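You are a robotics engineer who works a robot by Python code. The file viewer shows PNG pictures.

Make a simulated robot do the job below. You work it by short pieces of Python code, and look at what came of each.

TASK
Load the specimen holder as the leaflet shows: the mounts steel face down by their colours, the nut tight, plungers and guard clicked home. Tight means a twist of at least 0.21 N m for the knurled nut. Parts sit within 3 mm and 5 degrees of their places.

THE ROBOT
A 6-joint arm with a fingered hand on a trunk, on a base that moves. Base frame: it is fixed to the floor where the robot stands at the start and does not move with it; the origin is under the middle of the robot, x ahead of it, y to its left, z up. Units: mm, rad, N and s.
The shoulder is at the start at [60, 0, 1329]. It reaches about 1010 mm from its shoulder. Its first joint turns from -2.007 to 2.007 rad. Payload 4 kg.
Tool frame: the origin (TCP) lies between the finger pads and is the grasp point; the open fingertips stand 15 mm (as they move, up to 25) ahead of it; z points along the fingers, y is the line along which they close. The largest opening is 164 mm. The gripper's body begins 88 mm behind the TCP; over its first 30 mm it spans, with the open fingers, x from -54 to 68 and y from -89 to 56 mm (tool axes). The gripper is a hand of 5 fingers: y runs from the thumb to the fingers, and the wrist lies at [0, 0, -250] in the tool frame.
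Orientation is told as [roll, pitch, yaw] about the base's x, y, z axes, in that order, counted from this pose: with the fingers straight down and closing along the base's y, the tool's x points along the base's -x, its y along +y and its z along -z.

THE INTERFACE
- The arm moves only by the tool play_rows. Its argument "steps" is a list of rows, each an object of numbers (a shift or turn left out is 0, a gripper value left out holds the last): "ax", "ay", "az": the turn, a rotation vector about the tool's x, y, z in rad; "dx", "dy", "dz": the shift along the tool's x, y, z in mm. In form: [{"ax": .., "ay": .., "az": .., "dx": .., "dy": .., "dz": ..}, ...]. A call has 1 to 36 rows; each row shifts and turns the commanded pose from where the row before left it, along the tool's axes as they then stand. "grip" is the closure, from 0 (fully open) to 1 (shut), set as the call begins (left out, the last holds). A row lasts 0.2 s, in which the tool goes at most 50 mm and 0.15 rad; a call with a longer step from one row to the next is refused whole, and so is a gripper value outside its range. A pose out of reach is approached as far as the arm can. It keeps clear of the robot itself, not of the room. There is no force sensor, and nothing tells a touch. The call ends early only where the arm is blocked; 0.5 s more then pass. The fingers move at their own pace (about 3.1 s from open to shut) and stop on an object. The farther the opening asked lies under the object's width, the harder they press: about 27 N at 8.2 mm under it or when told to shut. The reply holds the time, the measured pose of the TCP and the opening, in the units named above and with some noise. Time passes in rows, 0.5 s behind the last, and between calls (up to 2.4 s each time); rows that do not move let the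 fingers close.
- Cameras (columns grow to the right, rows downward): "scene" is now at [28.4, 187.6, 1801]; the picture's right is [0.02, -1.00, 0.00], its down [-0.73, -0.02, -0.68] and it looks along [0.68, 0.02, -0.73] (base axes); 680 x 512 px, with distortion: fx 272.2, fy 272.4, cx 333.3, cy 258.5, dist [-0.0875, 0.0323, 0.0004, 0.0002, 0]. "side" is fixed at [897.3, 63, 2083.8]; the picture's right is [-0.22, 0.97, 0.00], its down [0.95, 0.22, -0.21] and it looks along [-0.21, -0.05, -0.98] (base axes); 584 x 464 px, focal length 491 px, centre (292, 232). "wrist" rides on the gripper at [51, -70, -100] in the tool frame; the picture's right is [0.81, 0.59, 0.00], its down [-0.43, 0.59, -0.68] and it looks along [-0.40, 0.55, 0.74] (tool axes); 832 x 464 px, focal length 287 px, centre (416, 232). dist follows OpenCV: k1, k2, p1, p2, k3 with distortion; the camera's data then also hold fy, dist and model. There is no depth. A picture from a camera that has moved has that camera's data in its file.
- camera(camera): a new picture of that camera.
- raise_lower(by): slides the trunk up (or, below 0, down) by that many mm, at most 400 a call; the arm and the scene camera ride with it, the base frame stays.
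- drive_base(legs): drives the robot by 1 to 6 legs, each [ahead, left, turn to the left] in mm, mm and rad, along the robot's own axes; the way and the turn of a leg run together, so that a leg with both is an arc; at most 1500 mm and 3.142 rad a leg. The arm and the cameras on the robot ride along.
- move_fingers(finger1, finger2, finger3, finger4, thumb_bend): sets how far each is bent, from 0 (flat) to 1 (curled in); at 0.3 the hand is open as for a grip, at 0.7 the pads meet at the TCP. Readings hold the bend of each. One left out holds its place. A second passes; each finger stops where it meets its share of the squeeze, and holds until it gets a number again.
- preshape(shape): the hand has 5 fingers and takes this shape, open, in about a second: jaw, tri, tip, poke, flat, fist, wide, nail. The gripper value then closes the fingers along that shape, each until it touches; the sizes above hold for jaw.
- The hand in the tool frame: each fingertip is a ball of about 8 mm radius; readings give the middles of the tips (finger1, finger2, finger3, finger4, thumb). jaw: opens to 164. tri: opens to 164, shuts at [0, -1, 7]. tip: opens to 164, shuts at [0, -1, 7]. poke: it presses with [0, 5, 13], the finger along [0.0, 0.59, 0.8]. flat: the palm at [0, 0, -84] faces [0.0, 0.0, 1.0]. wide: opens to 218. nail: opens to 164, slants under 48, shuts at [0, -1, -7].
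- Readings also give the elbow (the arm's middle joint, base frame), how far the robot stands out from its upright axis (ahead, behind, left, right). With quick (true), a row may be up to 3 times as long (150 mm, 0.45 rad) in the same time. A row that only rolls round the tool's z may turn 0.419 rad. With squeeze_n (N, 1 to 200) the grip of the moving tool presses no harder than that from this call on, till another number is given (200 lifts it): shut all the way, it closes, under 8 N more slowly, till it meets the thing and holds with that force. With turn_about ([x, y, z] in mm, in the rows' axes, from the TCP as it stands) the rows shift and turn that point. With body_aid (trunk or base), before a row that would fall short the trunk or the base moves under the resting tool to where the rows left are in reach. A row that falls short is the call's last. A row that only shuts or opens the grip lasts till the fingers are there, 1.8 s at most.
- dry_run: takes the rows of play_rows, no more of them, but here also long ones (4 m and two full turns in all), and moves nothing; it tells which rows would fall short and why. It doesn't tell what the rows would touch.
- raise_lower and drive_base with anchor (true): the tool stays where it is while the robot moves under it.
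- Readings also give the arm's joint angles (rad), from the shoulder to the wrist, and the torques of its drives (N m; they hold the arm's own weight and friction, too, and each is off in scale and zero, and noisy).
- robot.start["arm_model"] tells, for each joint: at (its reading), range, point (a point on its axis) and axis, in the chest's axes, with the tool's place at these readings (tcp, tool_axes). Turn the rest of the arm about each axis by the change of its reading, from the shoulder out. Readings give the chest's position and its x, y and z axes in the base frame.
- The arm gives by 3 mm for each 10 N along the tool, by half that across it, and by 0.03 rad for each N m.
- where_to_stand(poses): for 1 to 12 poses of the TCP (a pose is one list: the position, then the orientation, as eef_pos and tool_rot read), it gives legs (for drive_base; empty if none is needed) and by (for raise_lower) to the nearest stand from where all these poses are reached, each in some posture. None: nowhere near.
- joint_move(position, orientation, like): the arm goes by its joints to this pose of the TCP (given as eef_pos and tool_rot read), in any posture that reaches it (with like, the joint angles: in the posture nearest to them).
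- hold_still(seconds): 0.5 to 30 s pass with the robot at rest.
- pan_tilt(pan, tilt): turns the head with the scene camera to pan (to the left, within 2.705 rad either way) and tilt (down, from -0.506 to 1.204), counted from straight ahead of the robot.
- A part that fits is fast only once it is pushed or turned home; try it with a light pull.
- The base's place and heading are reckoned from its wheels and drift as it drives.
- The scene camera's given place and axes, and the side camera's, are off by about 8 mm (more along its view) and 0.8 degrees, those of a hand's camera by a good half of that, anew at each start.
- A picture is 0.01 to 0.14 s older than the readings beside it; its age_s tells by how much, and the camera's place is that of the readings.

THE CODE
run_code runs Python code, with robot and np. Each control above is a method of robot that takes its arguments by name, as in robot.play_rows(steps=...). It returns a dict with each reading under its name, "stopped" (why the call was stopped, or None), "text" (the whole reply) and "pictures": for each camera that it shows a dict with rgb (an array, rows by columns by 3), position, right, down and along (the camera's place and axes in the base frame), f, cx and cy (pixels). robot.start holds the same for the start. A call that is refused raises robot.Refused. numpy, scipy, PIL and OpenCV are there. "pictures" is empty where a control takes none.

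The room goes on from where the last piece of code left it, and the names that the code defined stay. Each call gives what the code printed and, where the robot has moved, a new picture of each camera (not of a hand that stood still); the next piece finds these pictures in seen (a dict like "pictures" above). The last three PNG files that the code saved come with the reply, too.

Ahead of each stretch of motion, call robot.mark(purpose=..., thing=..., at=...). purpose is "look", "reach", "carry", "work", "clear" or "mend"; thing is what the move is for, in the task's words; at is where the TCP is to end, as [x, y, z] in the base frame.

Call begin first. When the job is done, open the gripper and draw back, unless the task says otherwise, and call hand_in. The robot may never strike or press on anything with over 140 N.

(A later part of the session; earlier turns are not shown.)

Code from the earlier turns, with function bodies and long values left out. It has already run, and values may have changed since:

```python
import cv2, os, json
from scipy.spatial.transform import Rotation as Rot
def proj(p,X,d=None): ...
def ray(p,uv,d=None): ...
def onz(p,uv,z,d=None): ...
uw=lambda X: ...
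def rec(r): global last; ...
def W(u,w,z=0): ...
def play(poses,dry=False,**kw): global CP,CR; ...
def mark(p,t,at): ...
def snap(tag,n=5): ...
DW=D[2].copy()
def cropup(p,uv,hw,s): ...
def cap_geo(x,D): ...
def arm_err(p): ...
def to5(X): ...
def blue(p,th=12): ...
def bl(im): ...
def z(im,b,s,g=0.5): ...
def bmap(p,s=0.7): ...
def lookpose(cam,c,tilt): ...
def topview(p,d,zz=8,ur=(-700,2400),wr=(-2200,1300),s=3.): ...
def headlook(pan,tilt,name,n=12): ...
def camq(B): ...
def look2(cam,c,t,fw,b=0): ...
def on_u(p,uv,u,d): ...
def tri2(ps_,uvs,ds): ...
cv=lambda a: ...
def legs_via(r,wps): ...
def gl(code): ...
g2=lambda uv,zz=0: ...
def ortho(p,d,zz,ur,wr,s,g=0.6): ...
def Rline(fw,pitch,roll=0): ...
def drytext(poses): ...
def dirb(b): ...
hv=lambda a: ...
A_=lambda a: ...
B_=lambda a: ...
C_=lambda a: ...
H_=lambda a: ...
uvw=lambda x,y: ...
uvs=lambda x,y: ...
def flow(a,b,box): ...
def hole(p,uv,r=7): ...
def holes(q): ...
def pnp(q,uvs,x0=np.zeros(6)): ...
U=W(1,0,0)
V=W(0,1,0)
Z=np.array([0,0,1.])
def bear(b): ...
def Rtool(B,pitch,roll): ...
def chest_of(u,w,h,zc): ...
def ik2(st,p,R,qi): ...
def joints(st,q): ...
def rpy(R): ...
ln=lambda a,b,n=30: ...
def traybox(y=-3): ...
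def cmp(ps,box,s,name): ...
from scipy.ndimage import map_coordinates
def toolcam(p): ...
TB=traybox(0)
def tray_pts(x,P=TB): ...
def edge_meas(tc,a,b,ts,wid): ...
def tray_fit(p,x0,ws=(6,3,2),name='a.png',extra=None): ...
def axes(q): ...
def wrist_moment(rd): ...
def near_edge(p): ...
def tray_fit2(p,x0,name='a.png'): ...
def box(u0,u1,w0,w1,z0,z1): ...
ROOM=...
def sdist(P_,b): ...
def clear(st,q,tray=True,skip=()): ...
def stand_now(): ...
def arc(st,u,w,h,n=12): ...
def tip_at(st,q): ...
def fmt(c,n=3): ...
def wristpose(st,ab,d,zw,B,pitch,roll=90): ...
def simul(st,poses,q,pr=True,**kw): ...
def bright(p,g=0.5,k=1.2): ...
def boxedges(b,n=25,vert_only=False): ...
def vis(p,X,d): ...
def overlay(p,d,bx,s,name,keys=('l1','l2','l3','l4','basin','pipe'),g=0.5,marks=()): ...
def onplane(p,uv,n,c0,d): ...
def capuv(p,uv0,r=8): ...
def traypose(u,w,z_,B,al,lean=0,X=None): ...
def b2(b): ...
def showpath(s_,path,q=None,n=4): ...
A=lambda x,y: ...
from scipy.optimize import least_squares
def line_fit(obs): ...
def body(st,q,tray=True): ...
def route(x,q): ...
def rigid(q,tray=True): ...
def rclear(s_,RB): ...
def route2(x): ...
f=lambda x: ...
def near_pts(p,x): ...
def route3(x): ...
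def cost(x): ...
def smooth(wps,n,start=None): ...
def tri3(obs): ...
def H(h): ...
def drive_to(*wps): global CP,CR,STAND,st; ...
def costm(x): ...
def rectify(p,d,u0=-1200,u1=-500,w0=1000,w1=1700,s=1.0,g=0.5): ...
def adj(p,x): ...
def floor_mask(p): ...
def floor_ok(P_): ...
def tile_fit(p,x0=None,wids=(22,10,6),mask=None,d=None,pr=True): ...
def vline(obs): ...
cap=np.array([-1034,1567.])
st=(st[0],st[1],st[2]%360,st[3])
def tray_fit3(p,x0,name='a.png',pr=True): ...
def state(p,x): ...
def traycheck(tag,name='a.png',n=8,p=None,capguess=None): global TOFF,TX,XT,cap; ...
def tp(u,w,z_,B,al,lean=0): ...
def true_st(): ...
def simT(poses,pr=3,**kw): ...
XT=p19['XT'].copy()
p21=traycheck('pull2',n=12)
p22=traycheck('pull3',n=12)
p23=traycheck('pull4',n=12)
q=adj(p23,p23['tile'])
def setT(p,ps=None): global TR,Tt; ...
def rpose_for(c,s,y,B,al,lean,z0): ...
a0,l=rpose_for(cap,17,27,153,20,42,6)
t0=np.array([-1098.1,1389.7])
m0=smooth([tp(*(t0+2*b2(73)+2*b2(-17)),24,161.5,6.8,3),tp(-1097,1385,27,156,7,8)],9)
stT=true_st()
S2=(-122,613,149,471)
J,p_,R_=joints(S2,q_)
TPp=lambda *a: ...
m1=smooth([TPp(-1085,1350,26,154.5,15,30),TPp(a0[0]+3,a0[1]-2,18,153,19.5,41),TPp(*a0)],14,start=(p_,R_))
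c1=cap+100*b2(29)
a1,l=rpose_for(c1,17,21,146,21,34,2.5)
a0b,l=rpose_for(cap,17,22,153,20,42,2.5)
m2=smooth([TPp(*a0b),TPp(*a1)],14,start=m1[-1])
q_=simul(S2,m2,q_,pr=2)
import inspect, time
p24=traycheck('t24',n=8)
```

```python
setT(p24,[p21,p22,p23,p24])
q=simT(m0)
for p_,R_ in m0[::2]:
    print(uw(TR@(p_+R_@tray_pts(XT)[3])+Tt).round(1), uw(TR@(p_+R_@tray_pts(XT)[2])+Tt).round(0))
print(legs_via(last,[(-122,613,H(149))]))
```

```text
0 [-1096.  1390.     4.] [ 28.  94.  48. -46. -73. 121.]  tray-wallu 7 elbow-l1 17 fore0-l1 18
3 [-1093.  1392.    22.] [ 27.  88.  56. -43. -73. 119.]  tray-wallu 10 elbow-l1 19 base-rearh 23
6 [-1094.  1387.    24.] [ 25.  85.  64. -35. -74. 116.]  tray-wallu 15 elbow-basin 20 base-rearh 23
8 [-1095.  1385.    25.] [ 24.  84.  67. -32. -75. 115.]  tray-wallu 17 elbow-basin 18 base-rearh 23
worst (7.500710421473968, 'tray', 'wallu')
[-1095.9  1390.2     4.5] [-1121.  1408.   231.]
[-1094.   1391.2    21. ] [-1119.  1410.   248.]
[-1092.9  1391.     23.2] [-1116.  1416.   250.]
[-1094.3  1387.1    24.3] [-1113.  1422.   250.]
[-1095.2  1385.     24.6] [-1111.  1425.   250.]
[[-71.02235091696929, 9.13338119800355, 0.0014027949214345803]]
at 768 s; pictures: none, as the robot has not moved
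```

```python
mark('mend','guard cap',m0[-1][0])
play(m0)
qn=np.array(last['joint angles']);RB=rigid(qn);ts=true_st()
print([ (round(rclear(s_,RB)[0]),)+tuple(rclear(s_,RB)[1:]) for s_ in arc(ts,ts[0]+56.7,ts[1]-45,ts[2],5)])
RNG=1.5
p25=traycheck('t25',n=8)
```

```text
t 770.1 cmd [-1283.66   769.31   181.49] err [-1.44  0.59  0.21] rot err mrad [-4.6  -3.12  0.32] w 5.6
[(24, np.str_('tray'), 'wallu'), (36, np.str_('tray'), 'wallu'), (41, np.str_('fore0'), 'l1'), (36, np.str_('fore0'), 'l1'), (33, np.str_('fore0'), 'l1')]
t25 255 cam in cmd [  50.18  -68.89 -102.3 ] rot [ 0.12 -6.23  4.17]
tray in hand [-3.  -3.1  5.3] [ -3.24 -17.56  -1.54] res 0.85 tip [-210.2   18.4  288. ]
t25 tiles 16 shift uwz [1.1 6.1 1.2] rot mrad [-0.3  1.7 -0.7] res 0.1
tip (tiles) [-1096.   1381.1    24.2] B 156.6 alpha 7.7 upper corner [-1111.  1423.   249.] true-cmd [ 3.6  4.5 -2.4] moment 4.09
cap [-1086.7  1374.2] blue 17 from tip 11.4, left of face 2.6
at 770 s; pictures: scene, wrist, side, a.png, b.png
```

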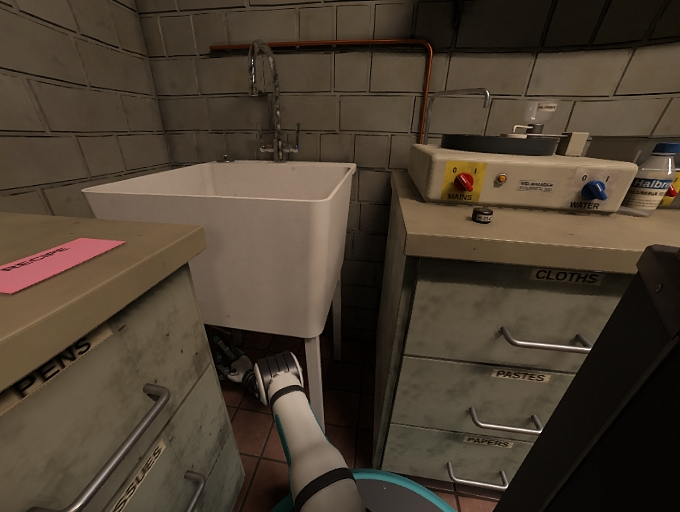

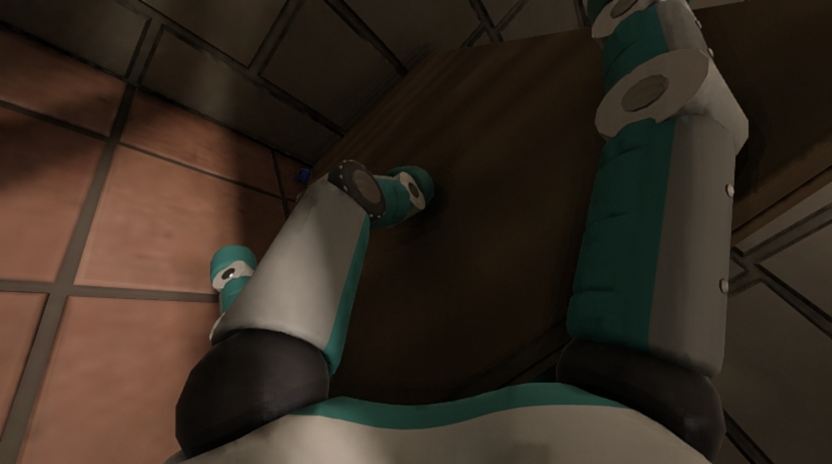

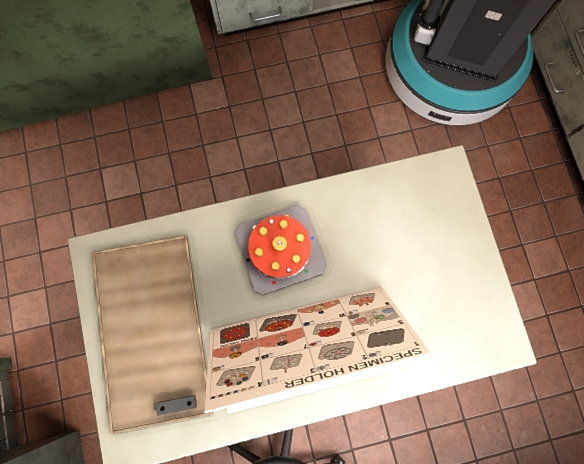

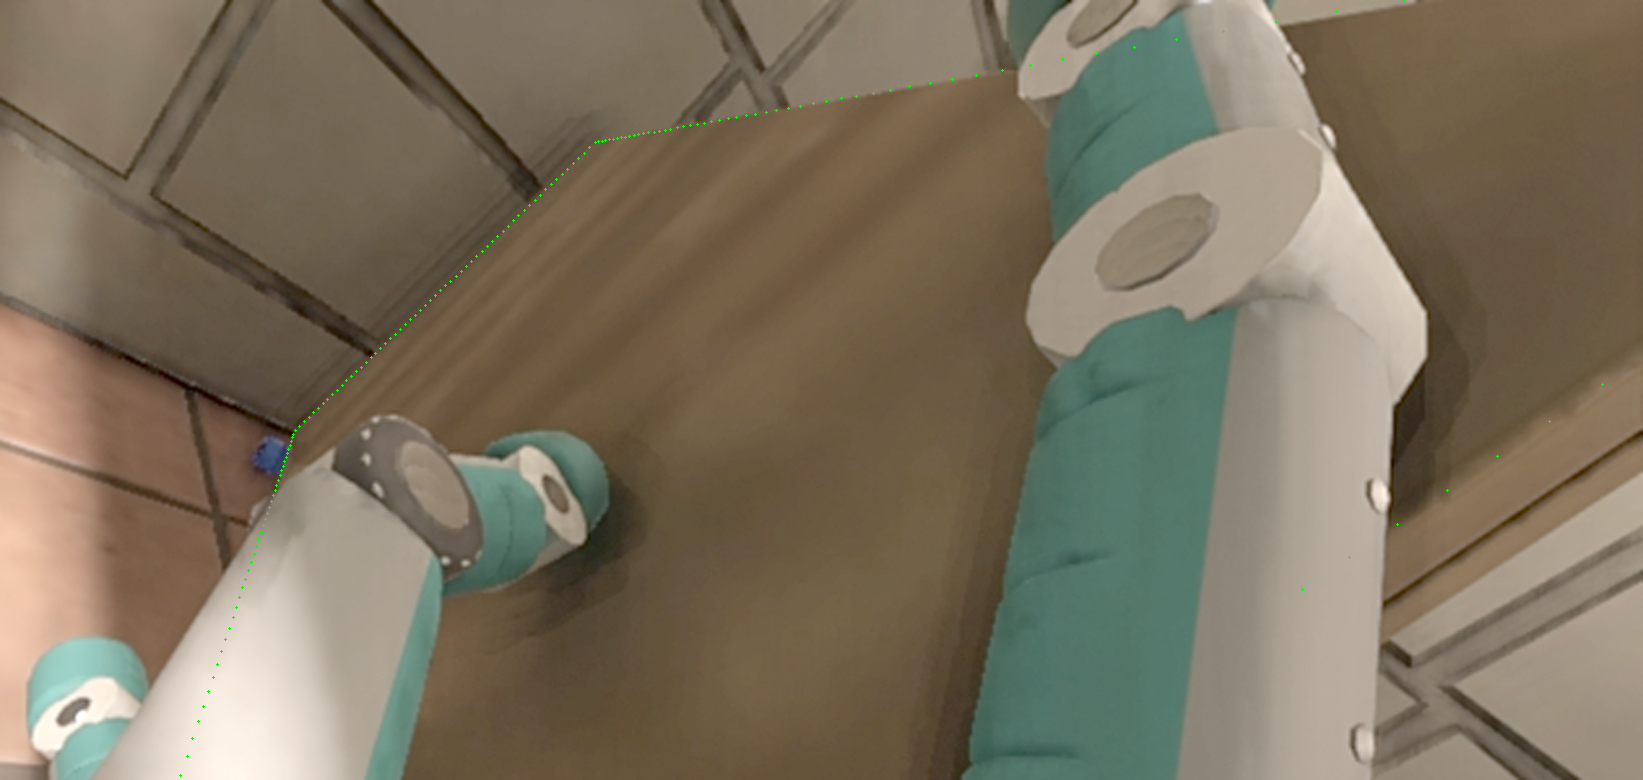

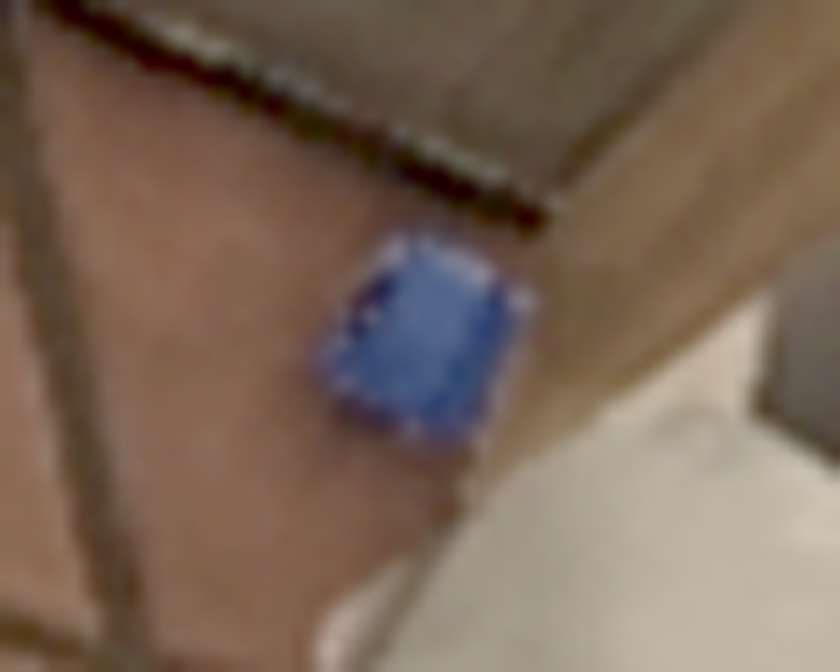

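```python
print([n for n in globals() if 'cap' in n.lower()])
p25b=snap('t25b',24)
x=tile_fit(p25b);qa=adj(p25b,x)
uv,bm=capuv(p25b,p25['capuv'],12);c=onz(qa,uv,8,DW);print(uw(c),uv)
from PIL import Image
def crop(p,uv,r=18,k=20):
    im=bright(p,0.5,1.5);im=im['rgb'] if isinstance(im,dict) else im
    x,y=int(uv[0]),int(uv[1]);a=np.clip(im[y-r:y+r,x-r:x+r],0,255).astype(np.uint8)
    return cv2.resize(a,None,fx=k,fy=k,interpolation=cv2.INTER_CUBIC),(x-r,y-r)
def capview(p,k=20,r=18):
    qa=adj(p,p['tile']);uv,_=capuv(p,p.get('capuv',uvg),12);c=onz(qa,uv,8,DW);a,o=crop(p,uv,r,k);a=np.ascontiguousarray(a)
    for d,col in((U,(255,0,0)),(V,(0,255,0)),(Z,(255,255,0))):
        e=(proj(qa,np.array([c+d*14,c+d*24]),DW)-o)*k
        cv2.line(a,tuple(int(v) for v in e[0]),tuple(int(v) for v in e[1]),col,2)
    return a
uvg=uv
Image.fromarray(np.hstack([capview(p24),capview(p25b)])).save('a.png')
```

```text
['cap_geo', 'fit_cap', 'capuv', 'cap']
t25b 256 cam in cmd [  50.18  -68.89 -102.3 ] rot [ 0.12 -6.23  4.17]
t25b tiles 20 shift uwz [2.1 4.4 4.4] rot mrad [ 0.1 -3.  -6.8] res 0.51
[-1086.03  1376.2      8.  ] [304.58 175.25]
at 770 s; pictures: a.png
```

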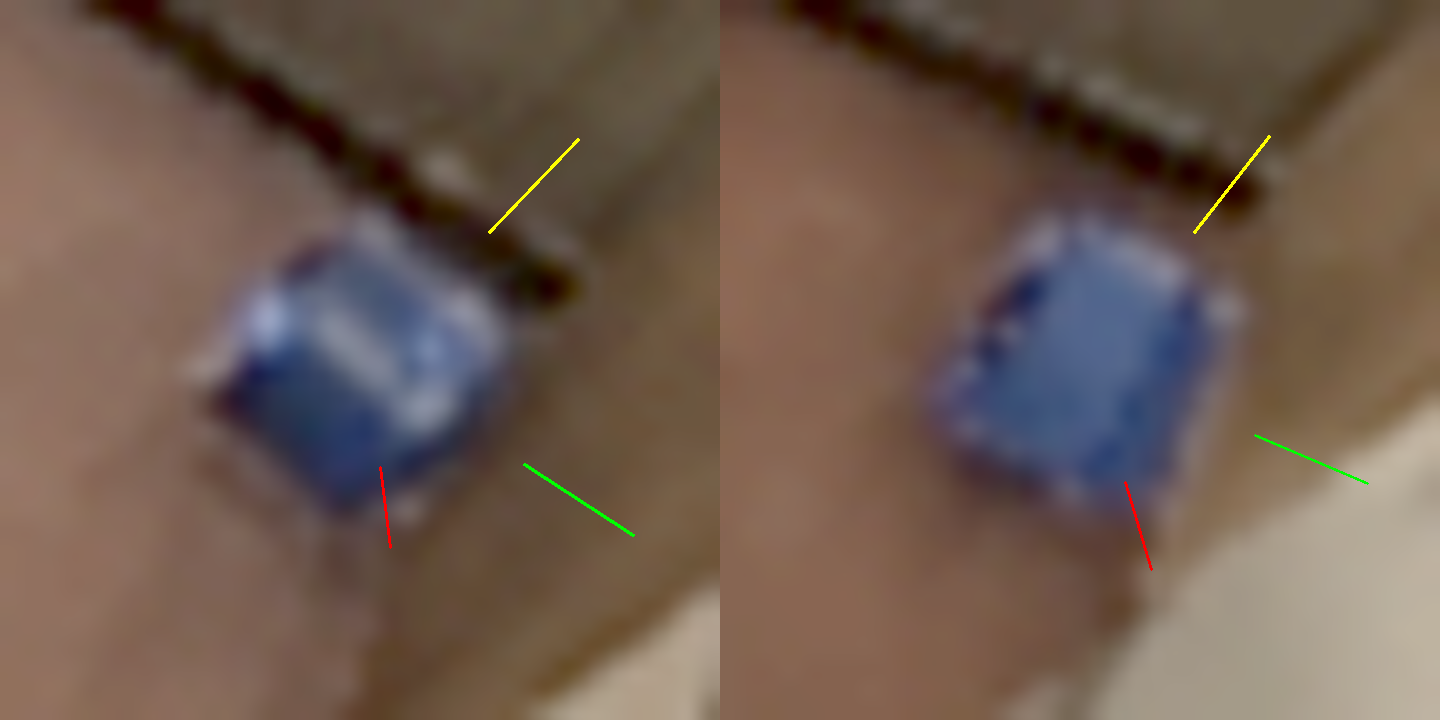

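```python
drive_to((-122,613,149))
p26=traycheck('t26',n=12)
```

```text
stand [-122.1  613.7  148.6  471.5] t 771.4
t26 257 cam in cmd [  51.9  -71.  -100.3] rot [-2.38 -4.96  0.46]
tray in hand [-2.6 -3.1  6.6] [ -3.09 -18.13  -2.14] res 0.51 tip [-212.4   19.3  287.3]
t26 tiles 21 shift uwz [3.9 6.2 0.7] rot mrad [-0.2  2.4 -0.7] res 0.22
tip (tiles) [-1039.5  1337.5    22.6] B 156.6 alpha 8.2 upper corner [-1057.  1379.   247.] true-cmd [4.9 5.5 0.2] moment 4.04
cap not seen
at 771 s; pictures: scene, wrist, side, a.png
```

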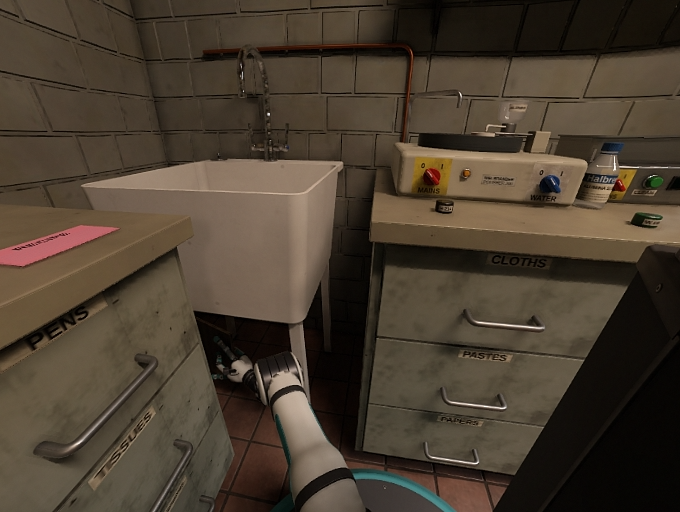

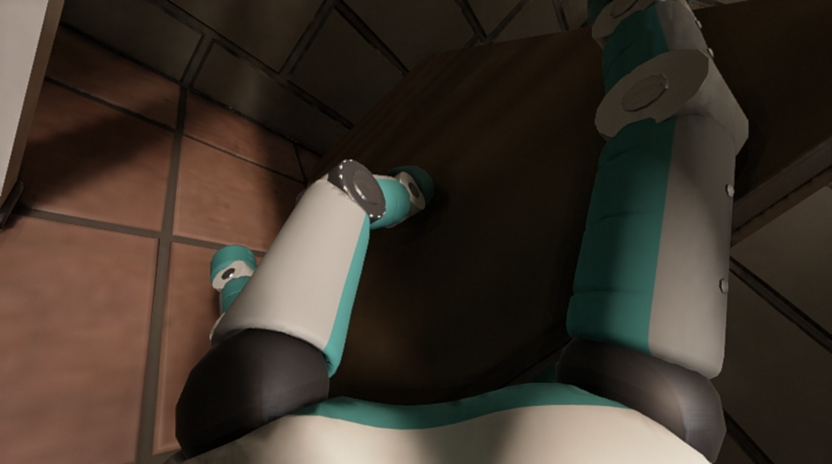

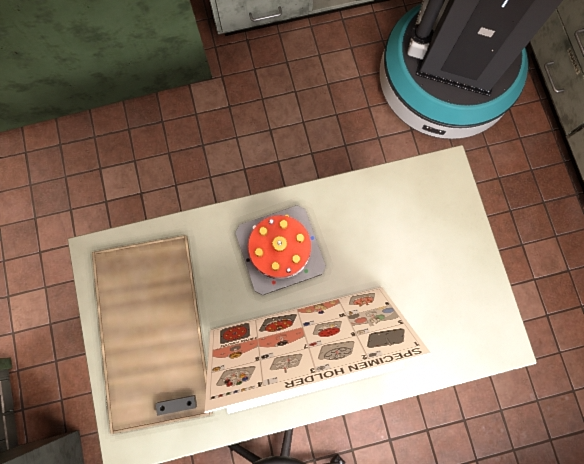

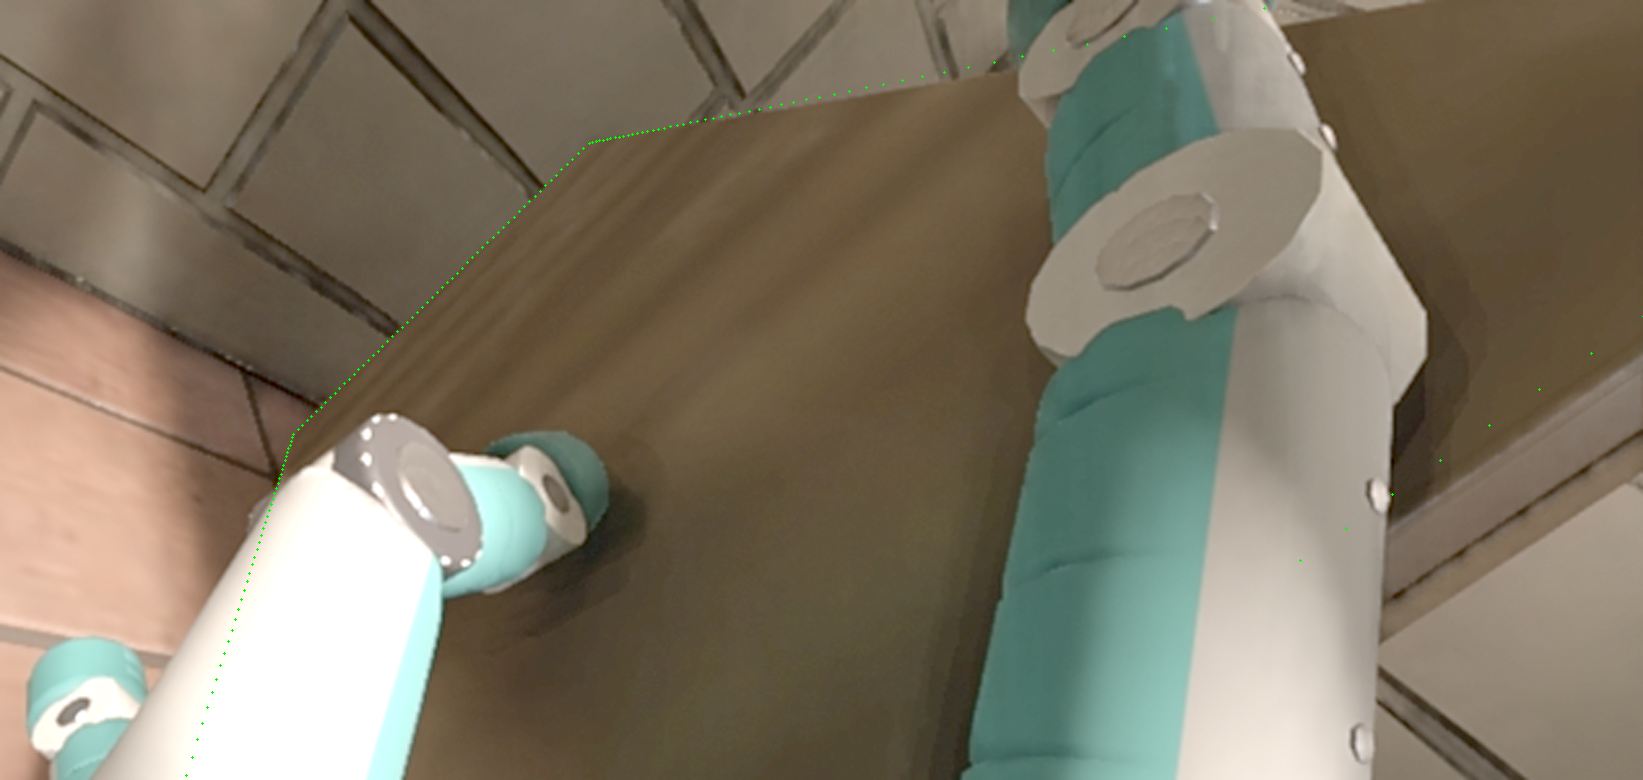

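```python
print(RNG, [ (p['tag'],p['XT'][:3].round(1),np.degrees(p['XT'][3:]).round(2)) for p in (p21,p22,p23,p24,p25,p26)])
import dis
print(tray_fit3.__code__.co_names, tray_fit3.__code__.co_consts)
def lum(p):
    g=np.log(p['rgb'].astype(np.float32)+2);return g
def edgeim(p):
    g=lum(p);h=g[:,:,0]-g[:,:,2]
    return h
ims=[]
for p in (p23,p26):
    a=p['rgb'].astype(np.float32);a=(a/ a[60:200,330:560].mean())**0.6*110
    a=np.clip(a[20:220,290:620],0,255).astype(np.uint8);a=cv2.resize(a,None,fx=4,fy=4,interpolation=cv2.INTER_CUBIC);ims.append(a)
Image.fromarray(np.vstack(ims)).save('a.png')
```

```text
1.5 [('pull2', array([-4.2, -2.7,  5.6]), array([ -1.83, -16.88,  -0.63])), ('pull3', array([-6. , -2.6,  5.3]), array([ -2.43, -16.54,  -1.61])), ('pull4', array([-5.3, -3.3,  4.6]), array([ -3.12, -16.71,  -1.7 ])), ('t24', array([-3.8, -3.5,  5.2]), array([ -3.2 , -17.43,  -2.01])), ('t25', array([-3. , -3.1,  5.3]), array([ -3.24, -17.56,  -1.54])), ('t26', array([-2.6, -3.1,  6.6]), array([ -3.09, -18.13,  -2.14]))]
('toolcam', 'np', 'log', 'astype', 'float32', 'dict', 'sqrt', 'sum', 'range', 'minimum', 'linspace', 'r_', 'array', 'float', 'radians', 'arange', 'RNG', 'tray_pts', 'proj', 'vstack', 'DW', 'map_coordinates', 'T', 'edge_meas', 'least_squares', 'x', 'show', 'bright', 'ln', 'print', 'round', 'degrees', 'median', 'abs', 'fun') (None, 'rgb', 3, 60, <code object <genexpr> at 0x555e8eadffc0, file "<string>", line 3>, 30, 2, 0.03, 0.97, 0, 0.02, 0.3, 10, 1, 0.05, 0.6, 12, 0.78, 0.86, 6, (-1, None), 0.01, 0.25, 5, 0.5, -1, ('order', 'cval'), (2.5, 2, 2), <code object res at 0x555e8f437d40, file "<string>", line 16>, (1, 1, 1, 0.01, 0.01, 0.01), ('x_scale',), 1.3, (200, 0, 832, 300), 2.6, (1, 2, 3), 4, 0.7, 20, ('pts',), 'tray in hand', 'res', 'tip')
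at 771 s; pictures: a.png
```

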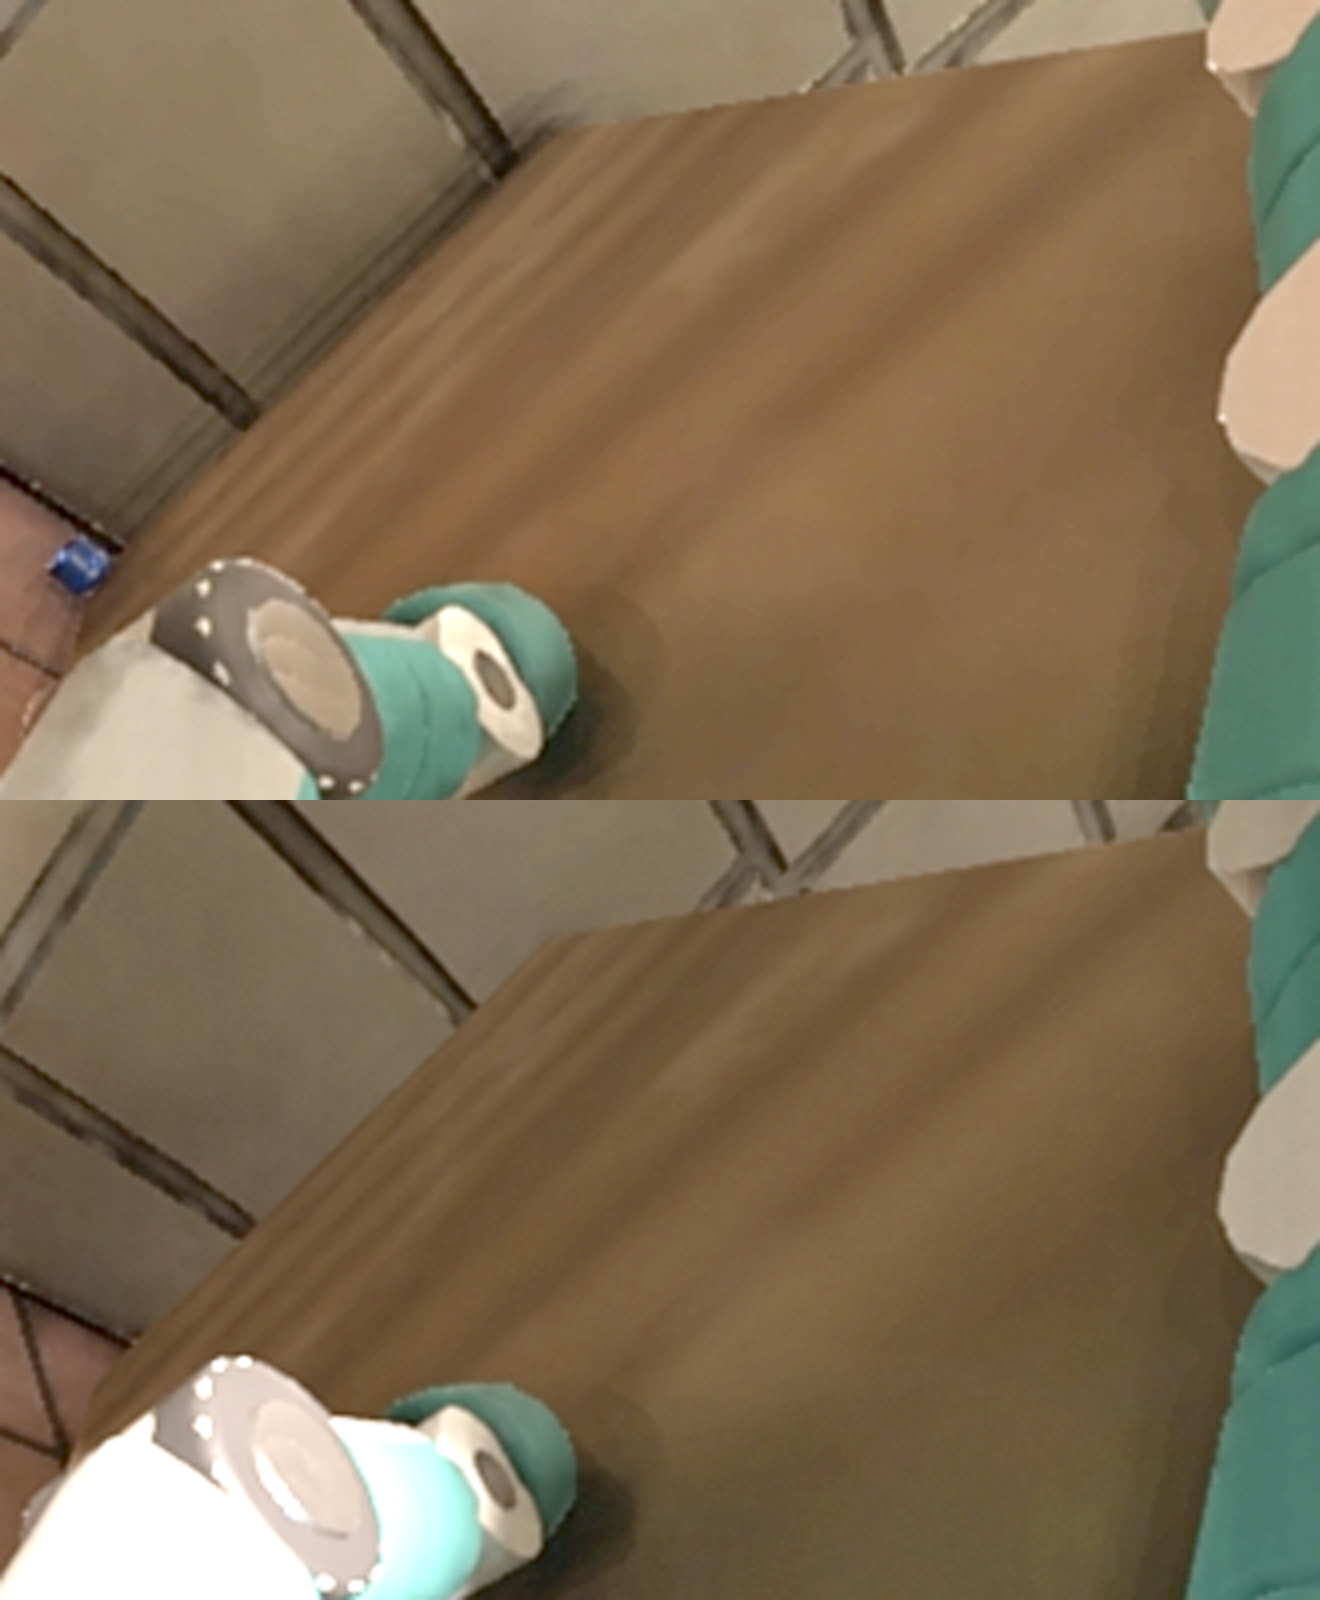

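```python
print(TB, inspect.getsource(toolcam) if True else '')
def tray_fit4(p,x0,name='a.png',wids=(8,4,3),pr=True,prior=1.0):
    tc=toolcam(p) if toolcam.__code__.co_argcount>=1 and toolcam.__defaults__ is None and toolcam.__code__.co_argcount==1 else toolcam()
    rgb=p['rgb'].astype(np.float32);g=np.log(rgb[:,:,0]+1.5)-np.log(rgb[:,:,2]+1.5);gl=np.log(rgb.sum(2)+4)
    return tc
print(tray_fit4(p26,XT))
```

```text
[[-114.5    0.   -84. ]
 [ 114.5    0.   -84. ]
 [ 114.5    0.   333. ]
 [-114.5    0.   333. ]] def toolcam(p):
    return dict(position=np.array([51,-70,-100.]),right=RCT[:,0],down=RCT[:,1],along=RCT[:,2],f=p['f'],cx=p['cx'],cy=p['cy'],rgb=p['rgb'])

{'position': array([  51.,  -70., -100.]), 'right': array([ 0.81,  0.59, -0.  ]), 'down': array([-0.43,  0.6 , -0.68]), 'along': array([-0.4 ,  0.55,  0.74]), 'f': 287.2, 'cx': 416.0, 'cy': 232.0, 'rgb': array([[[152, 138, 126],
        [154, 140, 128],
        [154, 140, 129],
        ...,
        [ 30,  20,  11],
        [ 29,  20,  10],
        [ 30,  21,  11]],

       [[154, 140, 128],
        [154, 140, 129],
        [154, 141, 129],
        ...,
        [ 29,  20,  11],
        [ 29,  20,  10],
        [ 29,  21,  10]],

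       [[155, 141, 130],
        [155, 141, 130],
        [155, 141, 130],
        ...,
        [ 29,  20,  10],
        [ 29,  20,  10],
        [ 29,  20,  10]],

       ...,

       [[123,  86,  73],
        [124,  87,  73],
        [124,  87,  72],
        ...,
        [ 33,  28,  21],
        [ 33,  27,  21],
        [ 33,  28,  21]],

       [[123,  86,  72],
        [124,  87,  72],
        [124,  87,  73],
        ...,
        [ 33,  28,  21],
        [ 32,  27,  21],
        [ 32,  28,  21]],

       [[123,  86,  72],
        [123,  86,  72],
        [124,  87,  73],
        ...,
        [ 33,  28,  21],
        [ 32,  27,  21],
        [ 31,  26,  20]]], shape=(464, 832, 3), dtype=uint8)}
at 771 s; pictures: none, as the robot has not moved
```

```python
HM=np.zeros((464,832),np.uint8)
cv2.fillPoly(HM,[np.array(a,np.int32) for a in (
 [(322,172),(345,154),(372,168),(400,160),(430,168),(442,195),(420,222),(380,240),(350,370),(335,400),(420,395),(550,375),(560,320),(595,150),(590,105),(598,60),(585,20),(595,0),(700,0),(715,60),(755,125),(740,170),(730,370),(735,464),(170,464),(170,380),(205,330),(203,255),(235,240),(255,250),(290,200),(300,180))],)],1)
def tray_fit4(p,x0,name='a.png',wids=(7,4,3),pr=True):
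    tc=toolcam(p);rgb=cv2.GaussianBlur(p['rgb'].astype(np.float32),(0,0),0.6)
    g=np.log(rgb[:,:,0]+1.5)-np.log(rgb[:,:,2]+1.5);gl=np.log(rgb.sum(2)+4);g2=np.log(rgb[:,:,1]+1.5)-np.log(rgb[:,:,2]+1.5)
    x=np.array(x0,float);xs=x.copy()
    for wid in wids:
        B=tray_pts(x);M=[]
        for i in range(4):
            a,b=B[i],B[(i+1)%4];cen=proj(tc,(B.mean(0))[None],DW)[0]
            lastuv=None
            for s in np.linspace(0.005,0.995,400):
                X=a+(b-a)*s
                if (X-tc['position'])@tc['along']<0.45*np.linalg.norm(X-tc['position']): continue
                uv=proj(tc,np.array([X,X+(b-a)*1e-3]),DW);t=uv[1]-uv[0];t/=np.linalg.norm(t);uv=uv[0]
                if lastuv is not None and np.linalg.norm(uv-lastuv)<5: continue
                n=np.array([t[1],-t[0]]);inn=proj(tc,(X+(B.mean(0)-X)*0.01)[None],DW)[0]-uv
                if n@inn>0: n=-n
                e=np.arange(-wid-3,wid+3.01,0.25);Q=uv+e[:,None]*n
                if Q.min()<2 or Q[:,0].max()>829 or Q[:,1].max()>461: continue
                Qm=uv+np.arange(-4,4.1)[:,None]*n
                if HM[Qm[:,1].astype(int),Qm[:,0].astype(int)].any(): continue
                if min(np.linalg.norm(uv-c) for c in proj(tc,B[2:],DW))<4: continue
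                lastuv=uv
                F=np.array([np.mean([map_coordinates(im,(Q+t*k-0.5).T[::-1],order=1) for k in(-2,-1,0,1,2)],0) for im in(g,g2,gl)])
                D=np.array([F[:,j-8:j].mean(1)-F[:,j+1:j+9].mean(1) for j in range(8,len(e)-8)])
                sc=np.clip(D[:,0],0,None)*1.5+np.clip(D[:,1],0,None)+0.5*np.abs(D[:,2]);j=sc.argmax()
                if 0<j<len(sc)-1 and sc[j]>0.08: M.append((i,uv+n*e[8+j]))
        ids=np.array([m[0] for m in M]);UV=np.array([m[1] for m in M]);RAY=np.array([ray(tc,uv,DW) for uv in UV]);RAY/=np.linalg.norm(RAY,axis=1)[:,None]
        def res(x):
            B=tray_pts(x)-tc['position'];N=np.array([np.cross(B[i],B[(i+1)%4]) for i in range(4)]);N/=np.linalg.norm(N,axis=1)[:,None]
            return np.r_[(x[:3]-[xs[0],-3,5.2])/[3,0.4,1.0],(x[3:]-xs[3:])/0.05,(RAY*N[ids]).sum(1)*287/0.7]
        s=least_squares(res,x,x_scale=[1,1,1,.01,.01,.01],loss='cauchy');x=s.x
    if name:
        a=(p['rgb'].astype(np.float32)/p['rgb'][60:200,330:560].mean())**0.6*110;a=np.clip(a,0,255).astype(np.uint8);k=2.4
        a=cv2.resize(a[:400,200:],None,fx=k,fy=k,interpolation=cv2.INTER_CUBIC);B=tray_pts(x)
        for i in range(4):
            X=B[i]+(B[(i+1)%4]-B[i])*np.linspace(0,1,120)[:,None];X=X[(X-tc['position'])@tc['along']>0.45*np.linalg.norm(X-tc['position'],axis=1)]
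            if len(X):
                for uv in proj(tc,X,DW): cv2.circle(a,(int((uv[0]-200)*k),int(uv[1]*k)),1,(0,255,0),-1)
        for uv in UV: cv2.circle(a,(int((uv[0]-200)*k),int(uv[1]*k)),2,(255,0,255),-1)
        Image.fromarray(a).save(name)
    if pr: print('tray in hand',x[:3].round(1),np.degrees(x[3:]).round(2),'n',np.bincount(ids,minlength=4),'res',np.median(np.abs(s.fun[6:])*0.7).round(2),'tip',tray_pts(x)[3].round(1))
    return x
print(inspect.getsource(ray))
for p in (p23,p24,p25,p26): xx=tray_fit4(p,p23['XT'])
```

```text
Traceback (most recent call last):
  File "code431", line 4
    [(322,172),(345,154),(372,168),(400,160),(430,168),(442,195),(420,222),(380,240),(350,370),(335,400),(420,395),(550,375),(560,320),(595,150),(590,105),(598,60),(585,20),(595,0),(700,0),(715,60),(755,125),(740,170),(730,370),(735,464),(170,464),(170,380),(205,330),(203,255),(235,240),(255,250),(290,200),(300,180))],)],1)
                                                                                                                                                                                                                                                                                                                             ^
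SyntaxError: closing parenthesis ')' does not match opening parenthesis '['
at 771 s; pictures: none, as the robot has not moved
```

```python
HM=np.zeros((464,832),np.uint8)
hp=[(322,172),(345,154),(372,168),(400,160),(430,168),(442,195),(420,222),(380,240),(350,370),(335,400),(420,395),(550,375),(560,320),(595,150),(590,105),(598,60),(585,20),(595,0),(700,0),(715,60),(755,125),(740,170),(730,370),(735,464),(170,464),(170,380),(205,330),(203,255),(235,240),(255,250),(290,200),(305,186)]
cv2.fillPoly(HM,[np.array(hp,np.int32)],1)
def tray_fit4(p,x0,name='a.png',wids=(7,4,3),pr=True):
    tc=toolcam(p);rgb=cv2.GaussianBlur(p['rgb'].astype(np.float32),(0,0),0.6)
    g=np.log(rgb[:,:,0]+1.5)-np.log(rgb[:,:,2]+1.5);gl=np.log(rgb.sum(2)+4);g2=np.log(rgb[:,:,1]+1.5)-np.log(rgb[:,:,2]+1.5)
    x=np.array(x0,float);xs=x.copy()
    for wid in wids:
        B=tray_pts(x);M=[];cor=proj(tc,B[2:],DW)
        for i in range(4):
            a,b=B[i],B[(i+1)%4]
            lastuv=None
            for s in np.linspace(0.005,0.995,300):
                X=a+(b-a)*s
                if (X-tc['position'])@tc['along']<0.45*np.linalg.norm(X-tc['position']): continue
                uv=proj(tc,np.array([X,X+(b-a)*1e-3,X+(B.mean(0)-X)*0.01]),DW);t=uv[1]-uv[0];t/=np.linalg.norm(t);inn=uv[2]-uv[0];uv=uv[0]
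                if lastuv is not None and np.linalg.norm(uv-lastuv)<(5 if i!=3 else 2): continue
                n=np.array([t[1],-t[0]])
                if n@inn>0: n=-n
                e=np.arange(-wid-2,wid+2.01,0.25);Q=uv+e[:,None]*n
                if Q.min()<2 or Q[:,0].max()>829 or Q[:,1].max()>461: continue
                Qm=uv+np.arange(-3,3.1)[:,None]*n
                if HM[Qm[:,1].astype(int),Qm[:,0].astype(int)].any(): continue
                if min(np.linalg.norm(uv-c) for c in cor)<3: continue
                lastuv=uv
                F=np.array([np.mean([map_coordinates(im,(Q+t*k-0.5).T[::-1],order=1) for k in(-2,-1,0,1,2)],0) for im in(g,g2,gl)])
                D=np.array([F[:,j-8:j].mean(1)-F[:,j+1:j+9].mean(1) for j in range(8,len(e)-8)])
                sc=np.clip(D[:,0],0,None)*1.5+np.clip(D[:,1],0,None)+0.5*np.abs(D[:,2]);j=sc.argmax()
                if 0<j<len(sc)-1 and sc[j]>0.08: M.append((i,uv+n*e[8+j]))
        ids=np.array([m[0] for m in M]);UV=np.array([m[1] for m in M]);RAY=np.array([ray(tc,uv,DW) for uv in UV]);RAY/=np.linalg.norm(RAY,axis=1)[:,None]
        def res(x):
            B=tray_pts(x)-tc['position'];N=np.array([np.cross(B[i],B[(i+1)%4]) for i in range(4)]);N/=np.linalg.norm(N,axis=1)[:,None]
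            return np.r_[(x[:3]-[xs[0],-3,5.2])/[3,0.4,1.0],(x[3:]-xs[3:])/0.05,(RAY*N[ids]).sum(1)*287/0.7]
        s=least_squares(res,x,x_scale=[1,1,1,.01,.01,.01],loss='cauchy');x=s.x
    if name:
        a=(p['rgb'].astype(np.float32)/p['rgb'][60:200,330:560].mean())**0.6*110;a=np.clip(a,0,255).astype(np.uint8);k=2.4
        a=cv2.resize(a[:400,200:],None,fx=k,fy=k,interpolation=cv2.INTER_CUBIC);B=tray_pts(x)
        for i in range(4):
            X=B[i]+(B[(i+1)%4]-B[i])*np.linspace(0,1,120)[:,None];X=X[(X-tc['position'])@tc['along']>0.45*np.linalg.norm(X-tc['position'],axis=1)]
            if len(X):
                for uv in proj(tc,X,DW): cv2.circle(a,(int((uv[0]-200)*k),int(uv[1]*k)),1,(0,255,0),-1)
        for uv in UV: cv2.circle(a,(int((uv[0]-200)*k),int(uv[1]*k)),2,(255,0,255),-1)
        Image.fromarray(a).save(name)
    if pr: print('tray in hand',x[:3].round(1),np.degrees(x[3:]).round(2),'n',np.bincount(ids,minlength=4),'res',np.median(np.abs(s.fun[6:])*0.7).round(2),'tip',tray_pts(x)[3].round(1))
    return x
for p in (p23,p24,p25,p26): xx=tray_fit4(p,p23['XT'])
```

```text
Traceback (most recent call last):
  File "code432", line 47, in <module>
    for p in (p23,p24,p25,p26): xx=tray_fit4(p,p23['XT'])
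                                   ~~~~~~~~~^^^^^^^^^^^^^
  File "code432", line 35, in tray_fit4
    s=least_squares(res,x,x_scale=[1,1,1,.01,.01,.01],loss='cauchy');x=s.x
  File "code432", line 34, in res
    return np.r_[(x[:3]-[xs[0],-3,5.2])/[3,0.4,1.0],(x[3:]-xs[3:])/0.05,(RAY*N[ids]).sum(1)*287/0.7]
                                                                         ~~~^~~~~~~
ValueError: operands could not be broadcast together with shapes (99,2,3) (99,3)
at 771 s; pictures: none, as the robot has not moved
```

```python
_ray=ray
def rdir(tc,uv,d=None): return _ray(tc,uv,DW if d is None else d)[1]
src=inspect.getsource(tray_fit4).replace('ray(tc,uv,DW)','rdir(tc,uv)')
exec(src); SRC4=src
for p in (p23,p24,p25,p26): xx=tray_fit4(p,p23['XT'])
```

```text
tray in hand [-6.2 -3.1  2.2] [ -2.37 -16.27  -3.36] n [28 25 30  6] res 0.31 tip [-206.7   18.8  289.7]
tray in hand [-5.8 -3.2  2.4] [ -2.33 -16.22  -3.4 ] n [28 18 30  5] res 0.24 tip [-206.1   18.6  290. ]
tray in hand [ 3.6 -3.1  5.5] [ -2.92 -17.64  -1.9 ] n [12  3 30  6] res 0.27 tip [-203.9   17.7  288. ]
tray in hand [ 4.6 -3.1  5.7] [ -2.97 -17.64  -1.93] n [24  3 29  6] res 0.17 tip [-202.9   18.1  288.2]
at 771 s; pictures: a.png
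```

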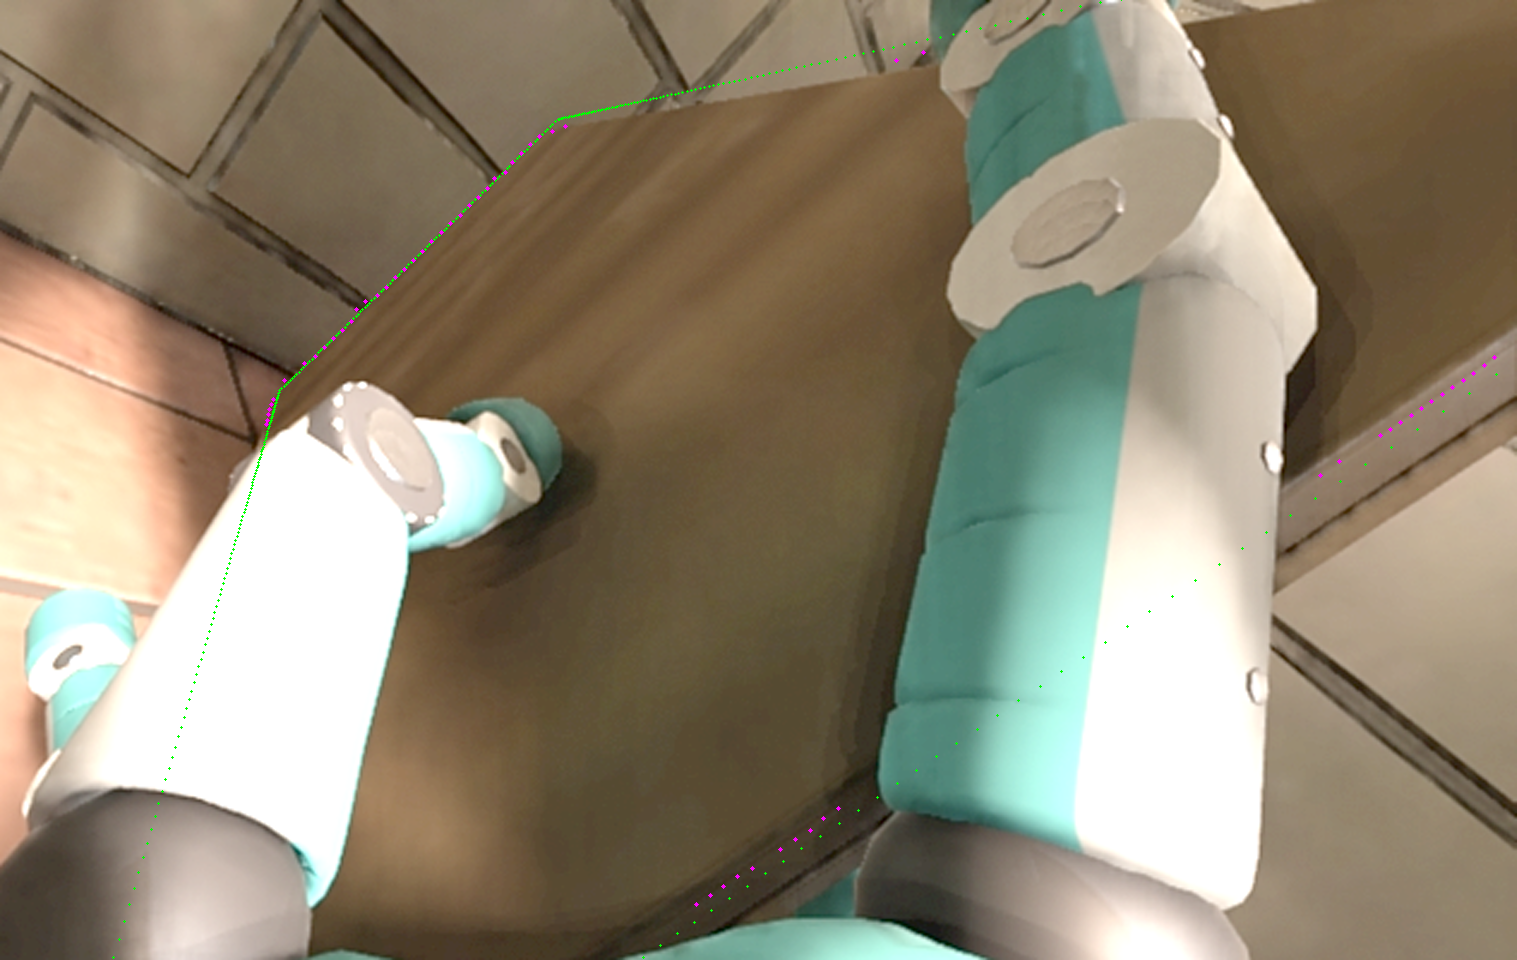

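```python
SRC4=SRC4.replace("        for i in range(4):\n            a,b=B[i],B[(i+1)%4]","        for i in range(1,4):\n            a,b=B[i],B[(i+1)%4]").replace("[xs[0],-3,5.2])/[3,0.4,1.0]","[-5.5,-3,4.5])/[3,0.4,0.6]").replace('wids=(7,4,3)','wids=(9,5,3)')
exec(SRC4)
for p in (p22,p23,p24,p25,p26): xx=tray_fit4(p,p23['XT'])
```

```text
tray in hand [-5.  -3.   4.5] [ -1.48 -16.79  -1.12] n [ 0  3 28  6] res 0.23 tip [-208.7    8.   290.4]
tray in hand [-3.9 -3.   4.6] [ -2.35 -17.15  -3.5 ] n [ 0  5 30  5] res 0.47 tip [-208.7   19.3  288.9]
tray in hand [-4.3 -3.   4.6] [ -2.29 -17.22  -3.72] n [ 0  4 29  5] res 0.37 tip [-209.5   19.6  288.7]
tray in hand [ 4.3 -3.   4.5] [ -2.89 -18.17  -2.21] n [ 0  5 28  5] res 0.21 tip [-205.7   18.5  285.1]
tray in hand [-0.4 -3.   4.6] [ -2.96 -17.04  -2.24] n [ 0  5 29  6] res 0.15 tip [-204.9   19.   289.2]
at 771 s; pictures: a.png
```

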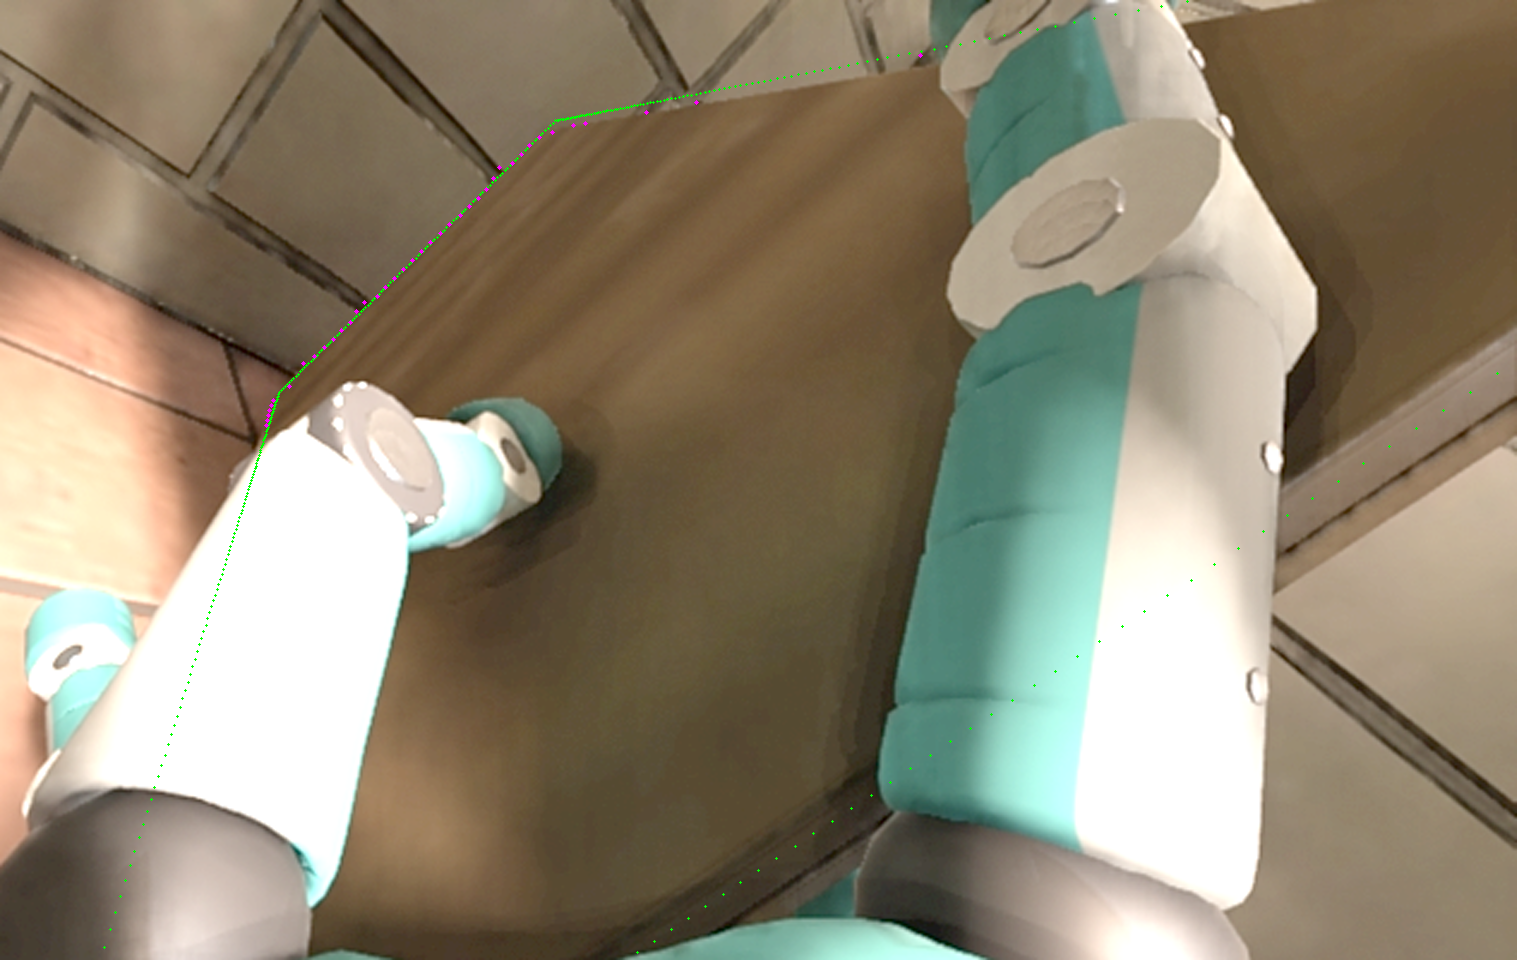

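```python
SRC4=SRC4.replace("*287/0.7]","*287/(wid*0.25)]").replace('wids=(9,5,3)','wids=(14,8,5,3)').replace("np.abs(s.fun[6:])*0.7","np.abs(s.fun[6:])*0.75")
exec(SRC4)
for p in (p22,p23,p24,p25,p26): xx=tray_fit4(p,p23['XT'])
```

```text
tray in hand [-4.9 -3.   4.5] [ -1.49 -16.84  -1.1 ] n [ 0  4 29  6] res 0.25 tip [-208.8    8.   290.2]
tray in hand [-3.2 -3.   4.5] [ -2.34 -17.17  -3.47] n [ 0  3 30  5] res 0.45 tip [-208.1   19.1  288.8]
tray in hand [-4.3 -3.   4.5] [ -2.26 -16.99  -3.66] n [ 0  3 29  5] res 0.44 tip [-208.4   19.2  289.5]
tray in hand [ 4.3 -3.   4.5] [ -2.89 -17.96  -2.04] n [ 0  4 30  5] res 0.31 tip [-204.7   18.   285.8]
tray in hand [ 0.9 -3.   4.6] [ -2.95 -17.32  -2.23] n [ 0  4 29  6] res 0.15 tip [-205.    18.9  288.2]
at 771 s; pictures: a.png
```

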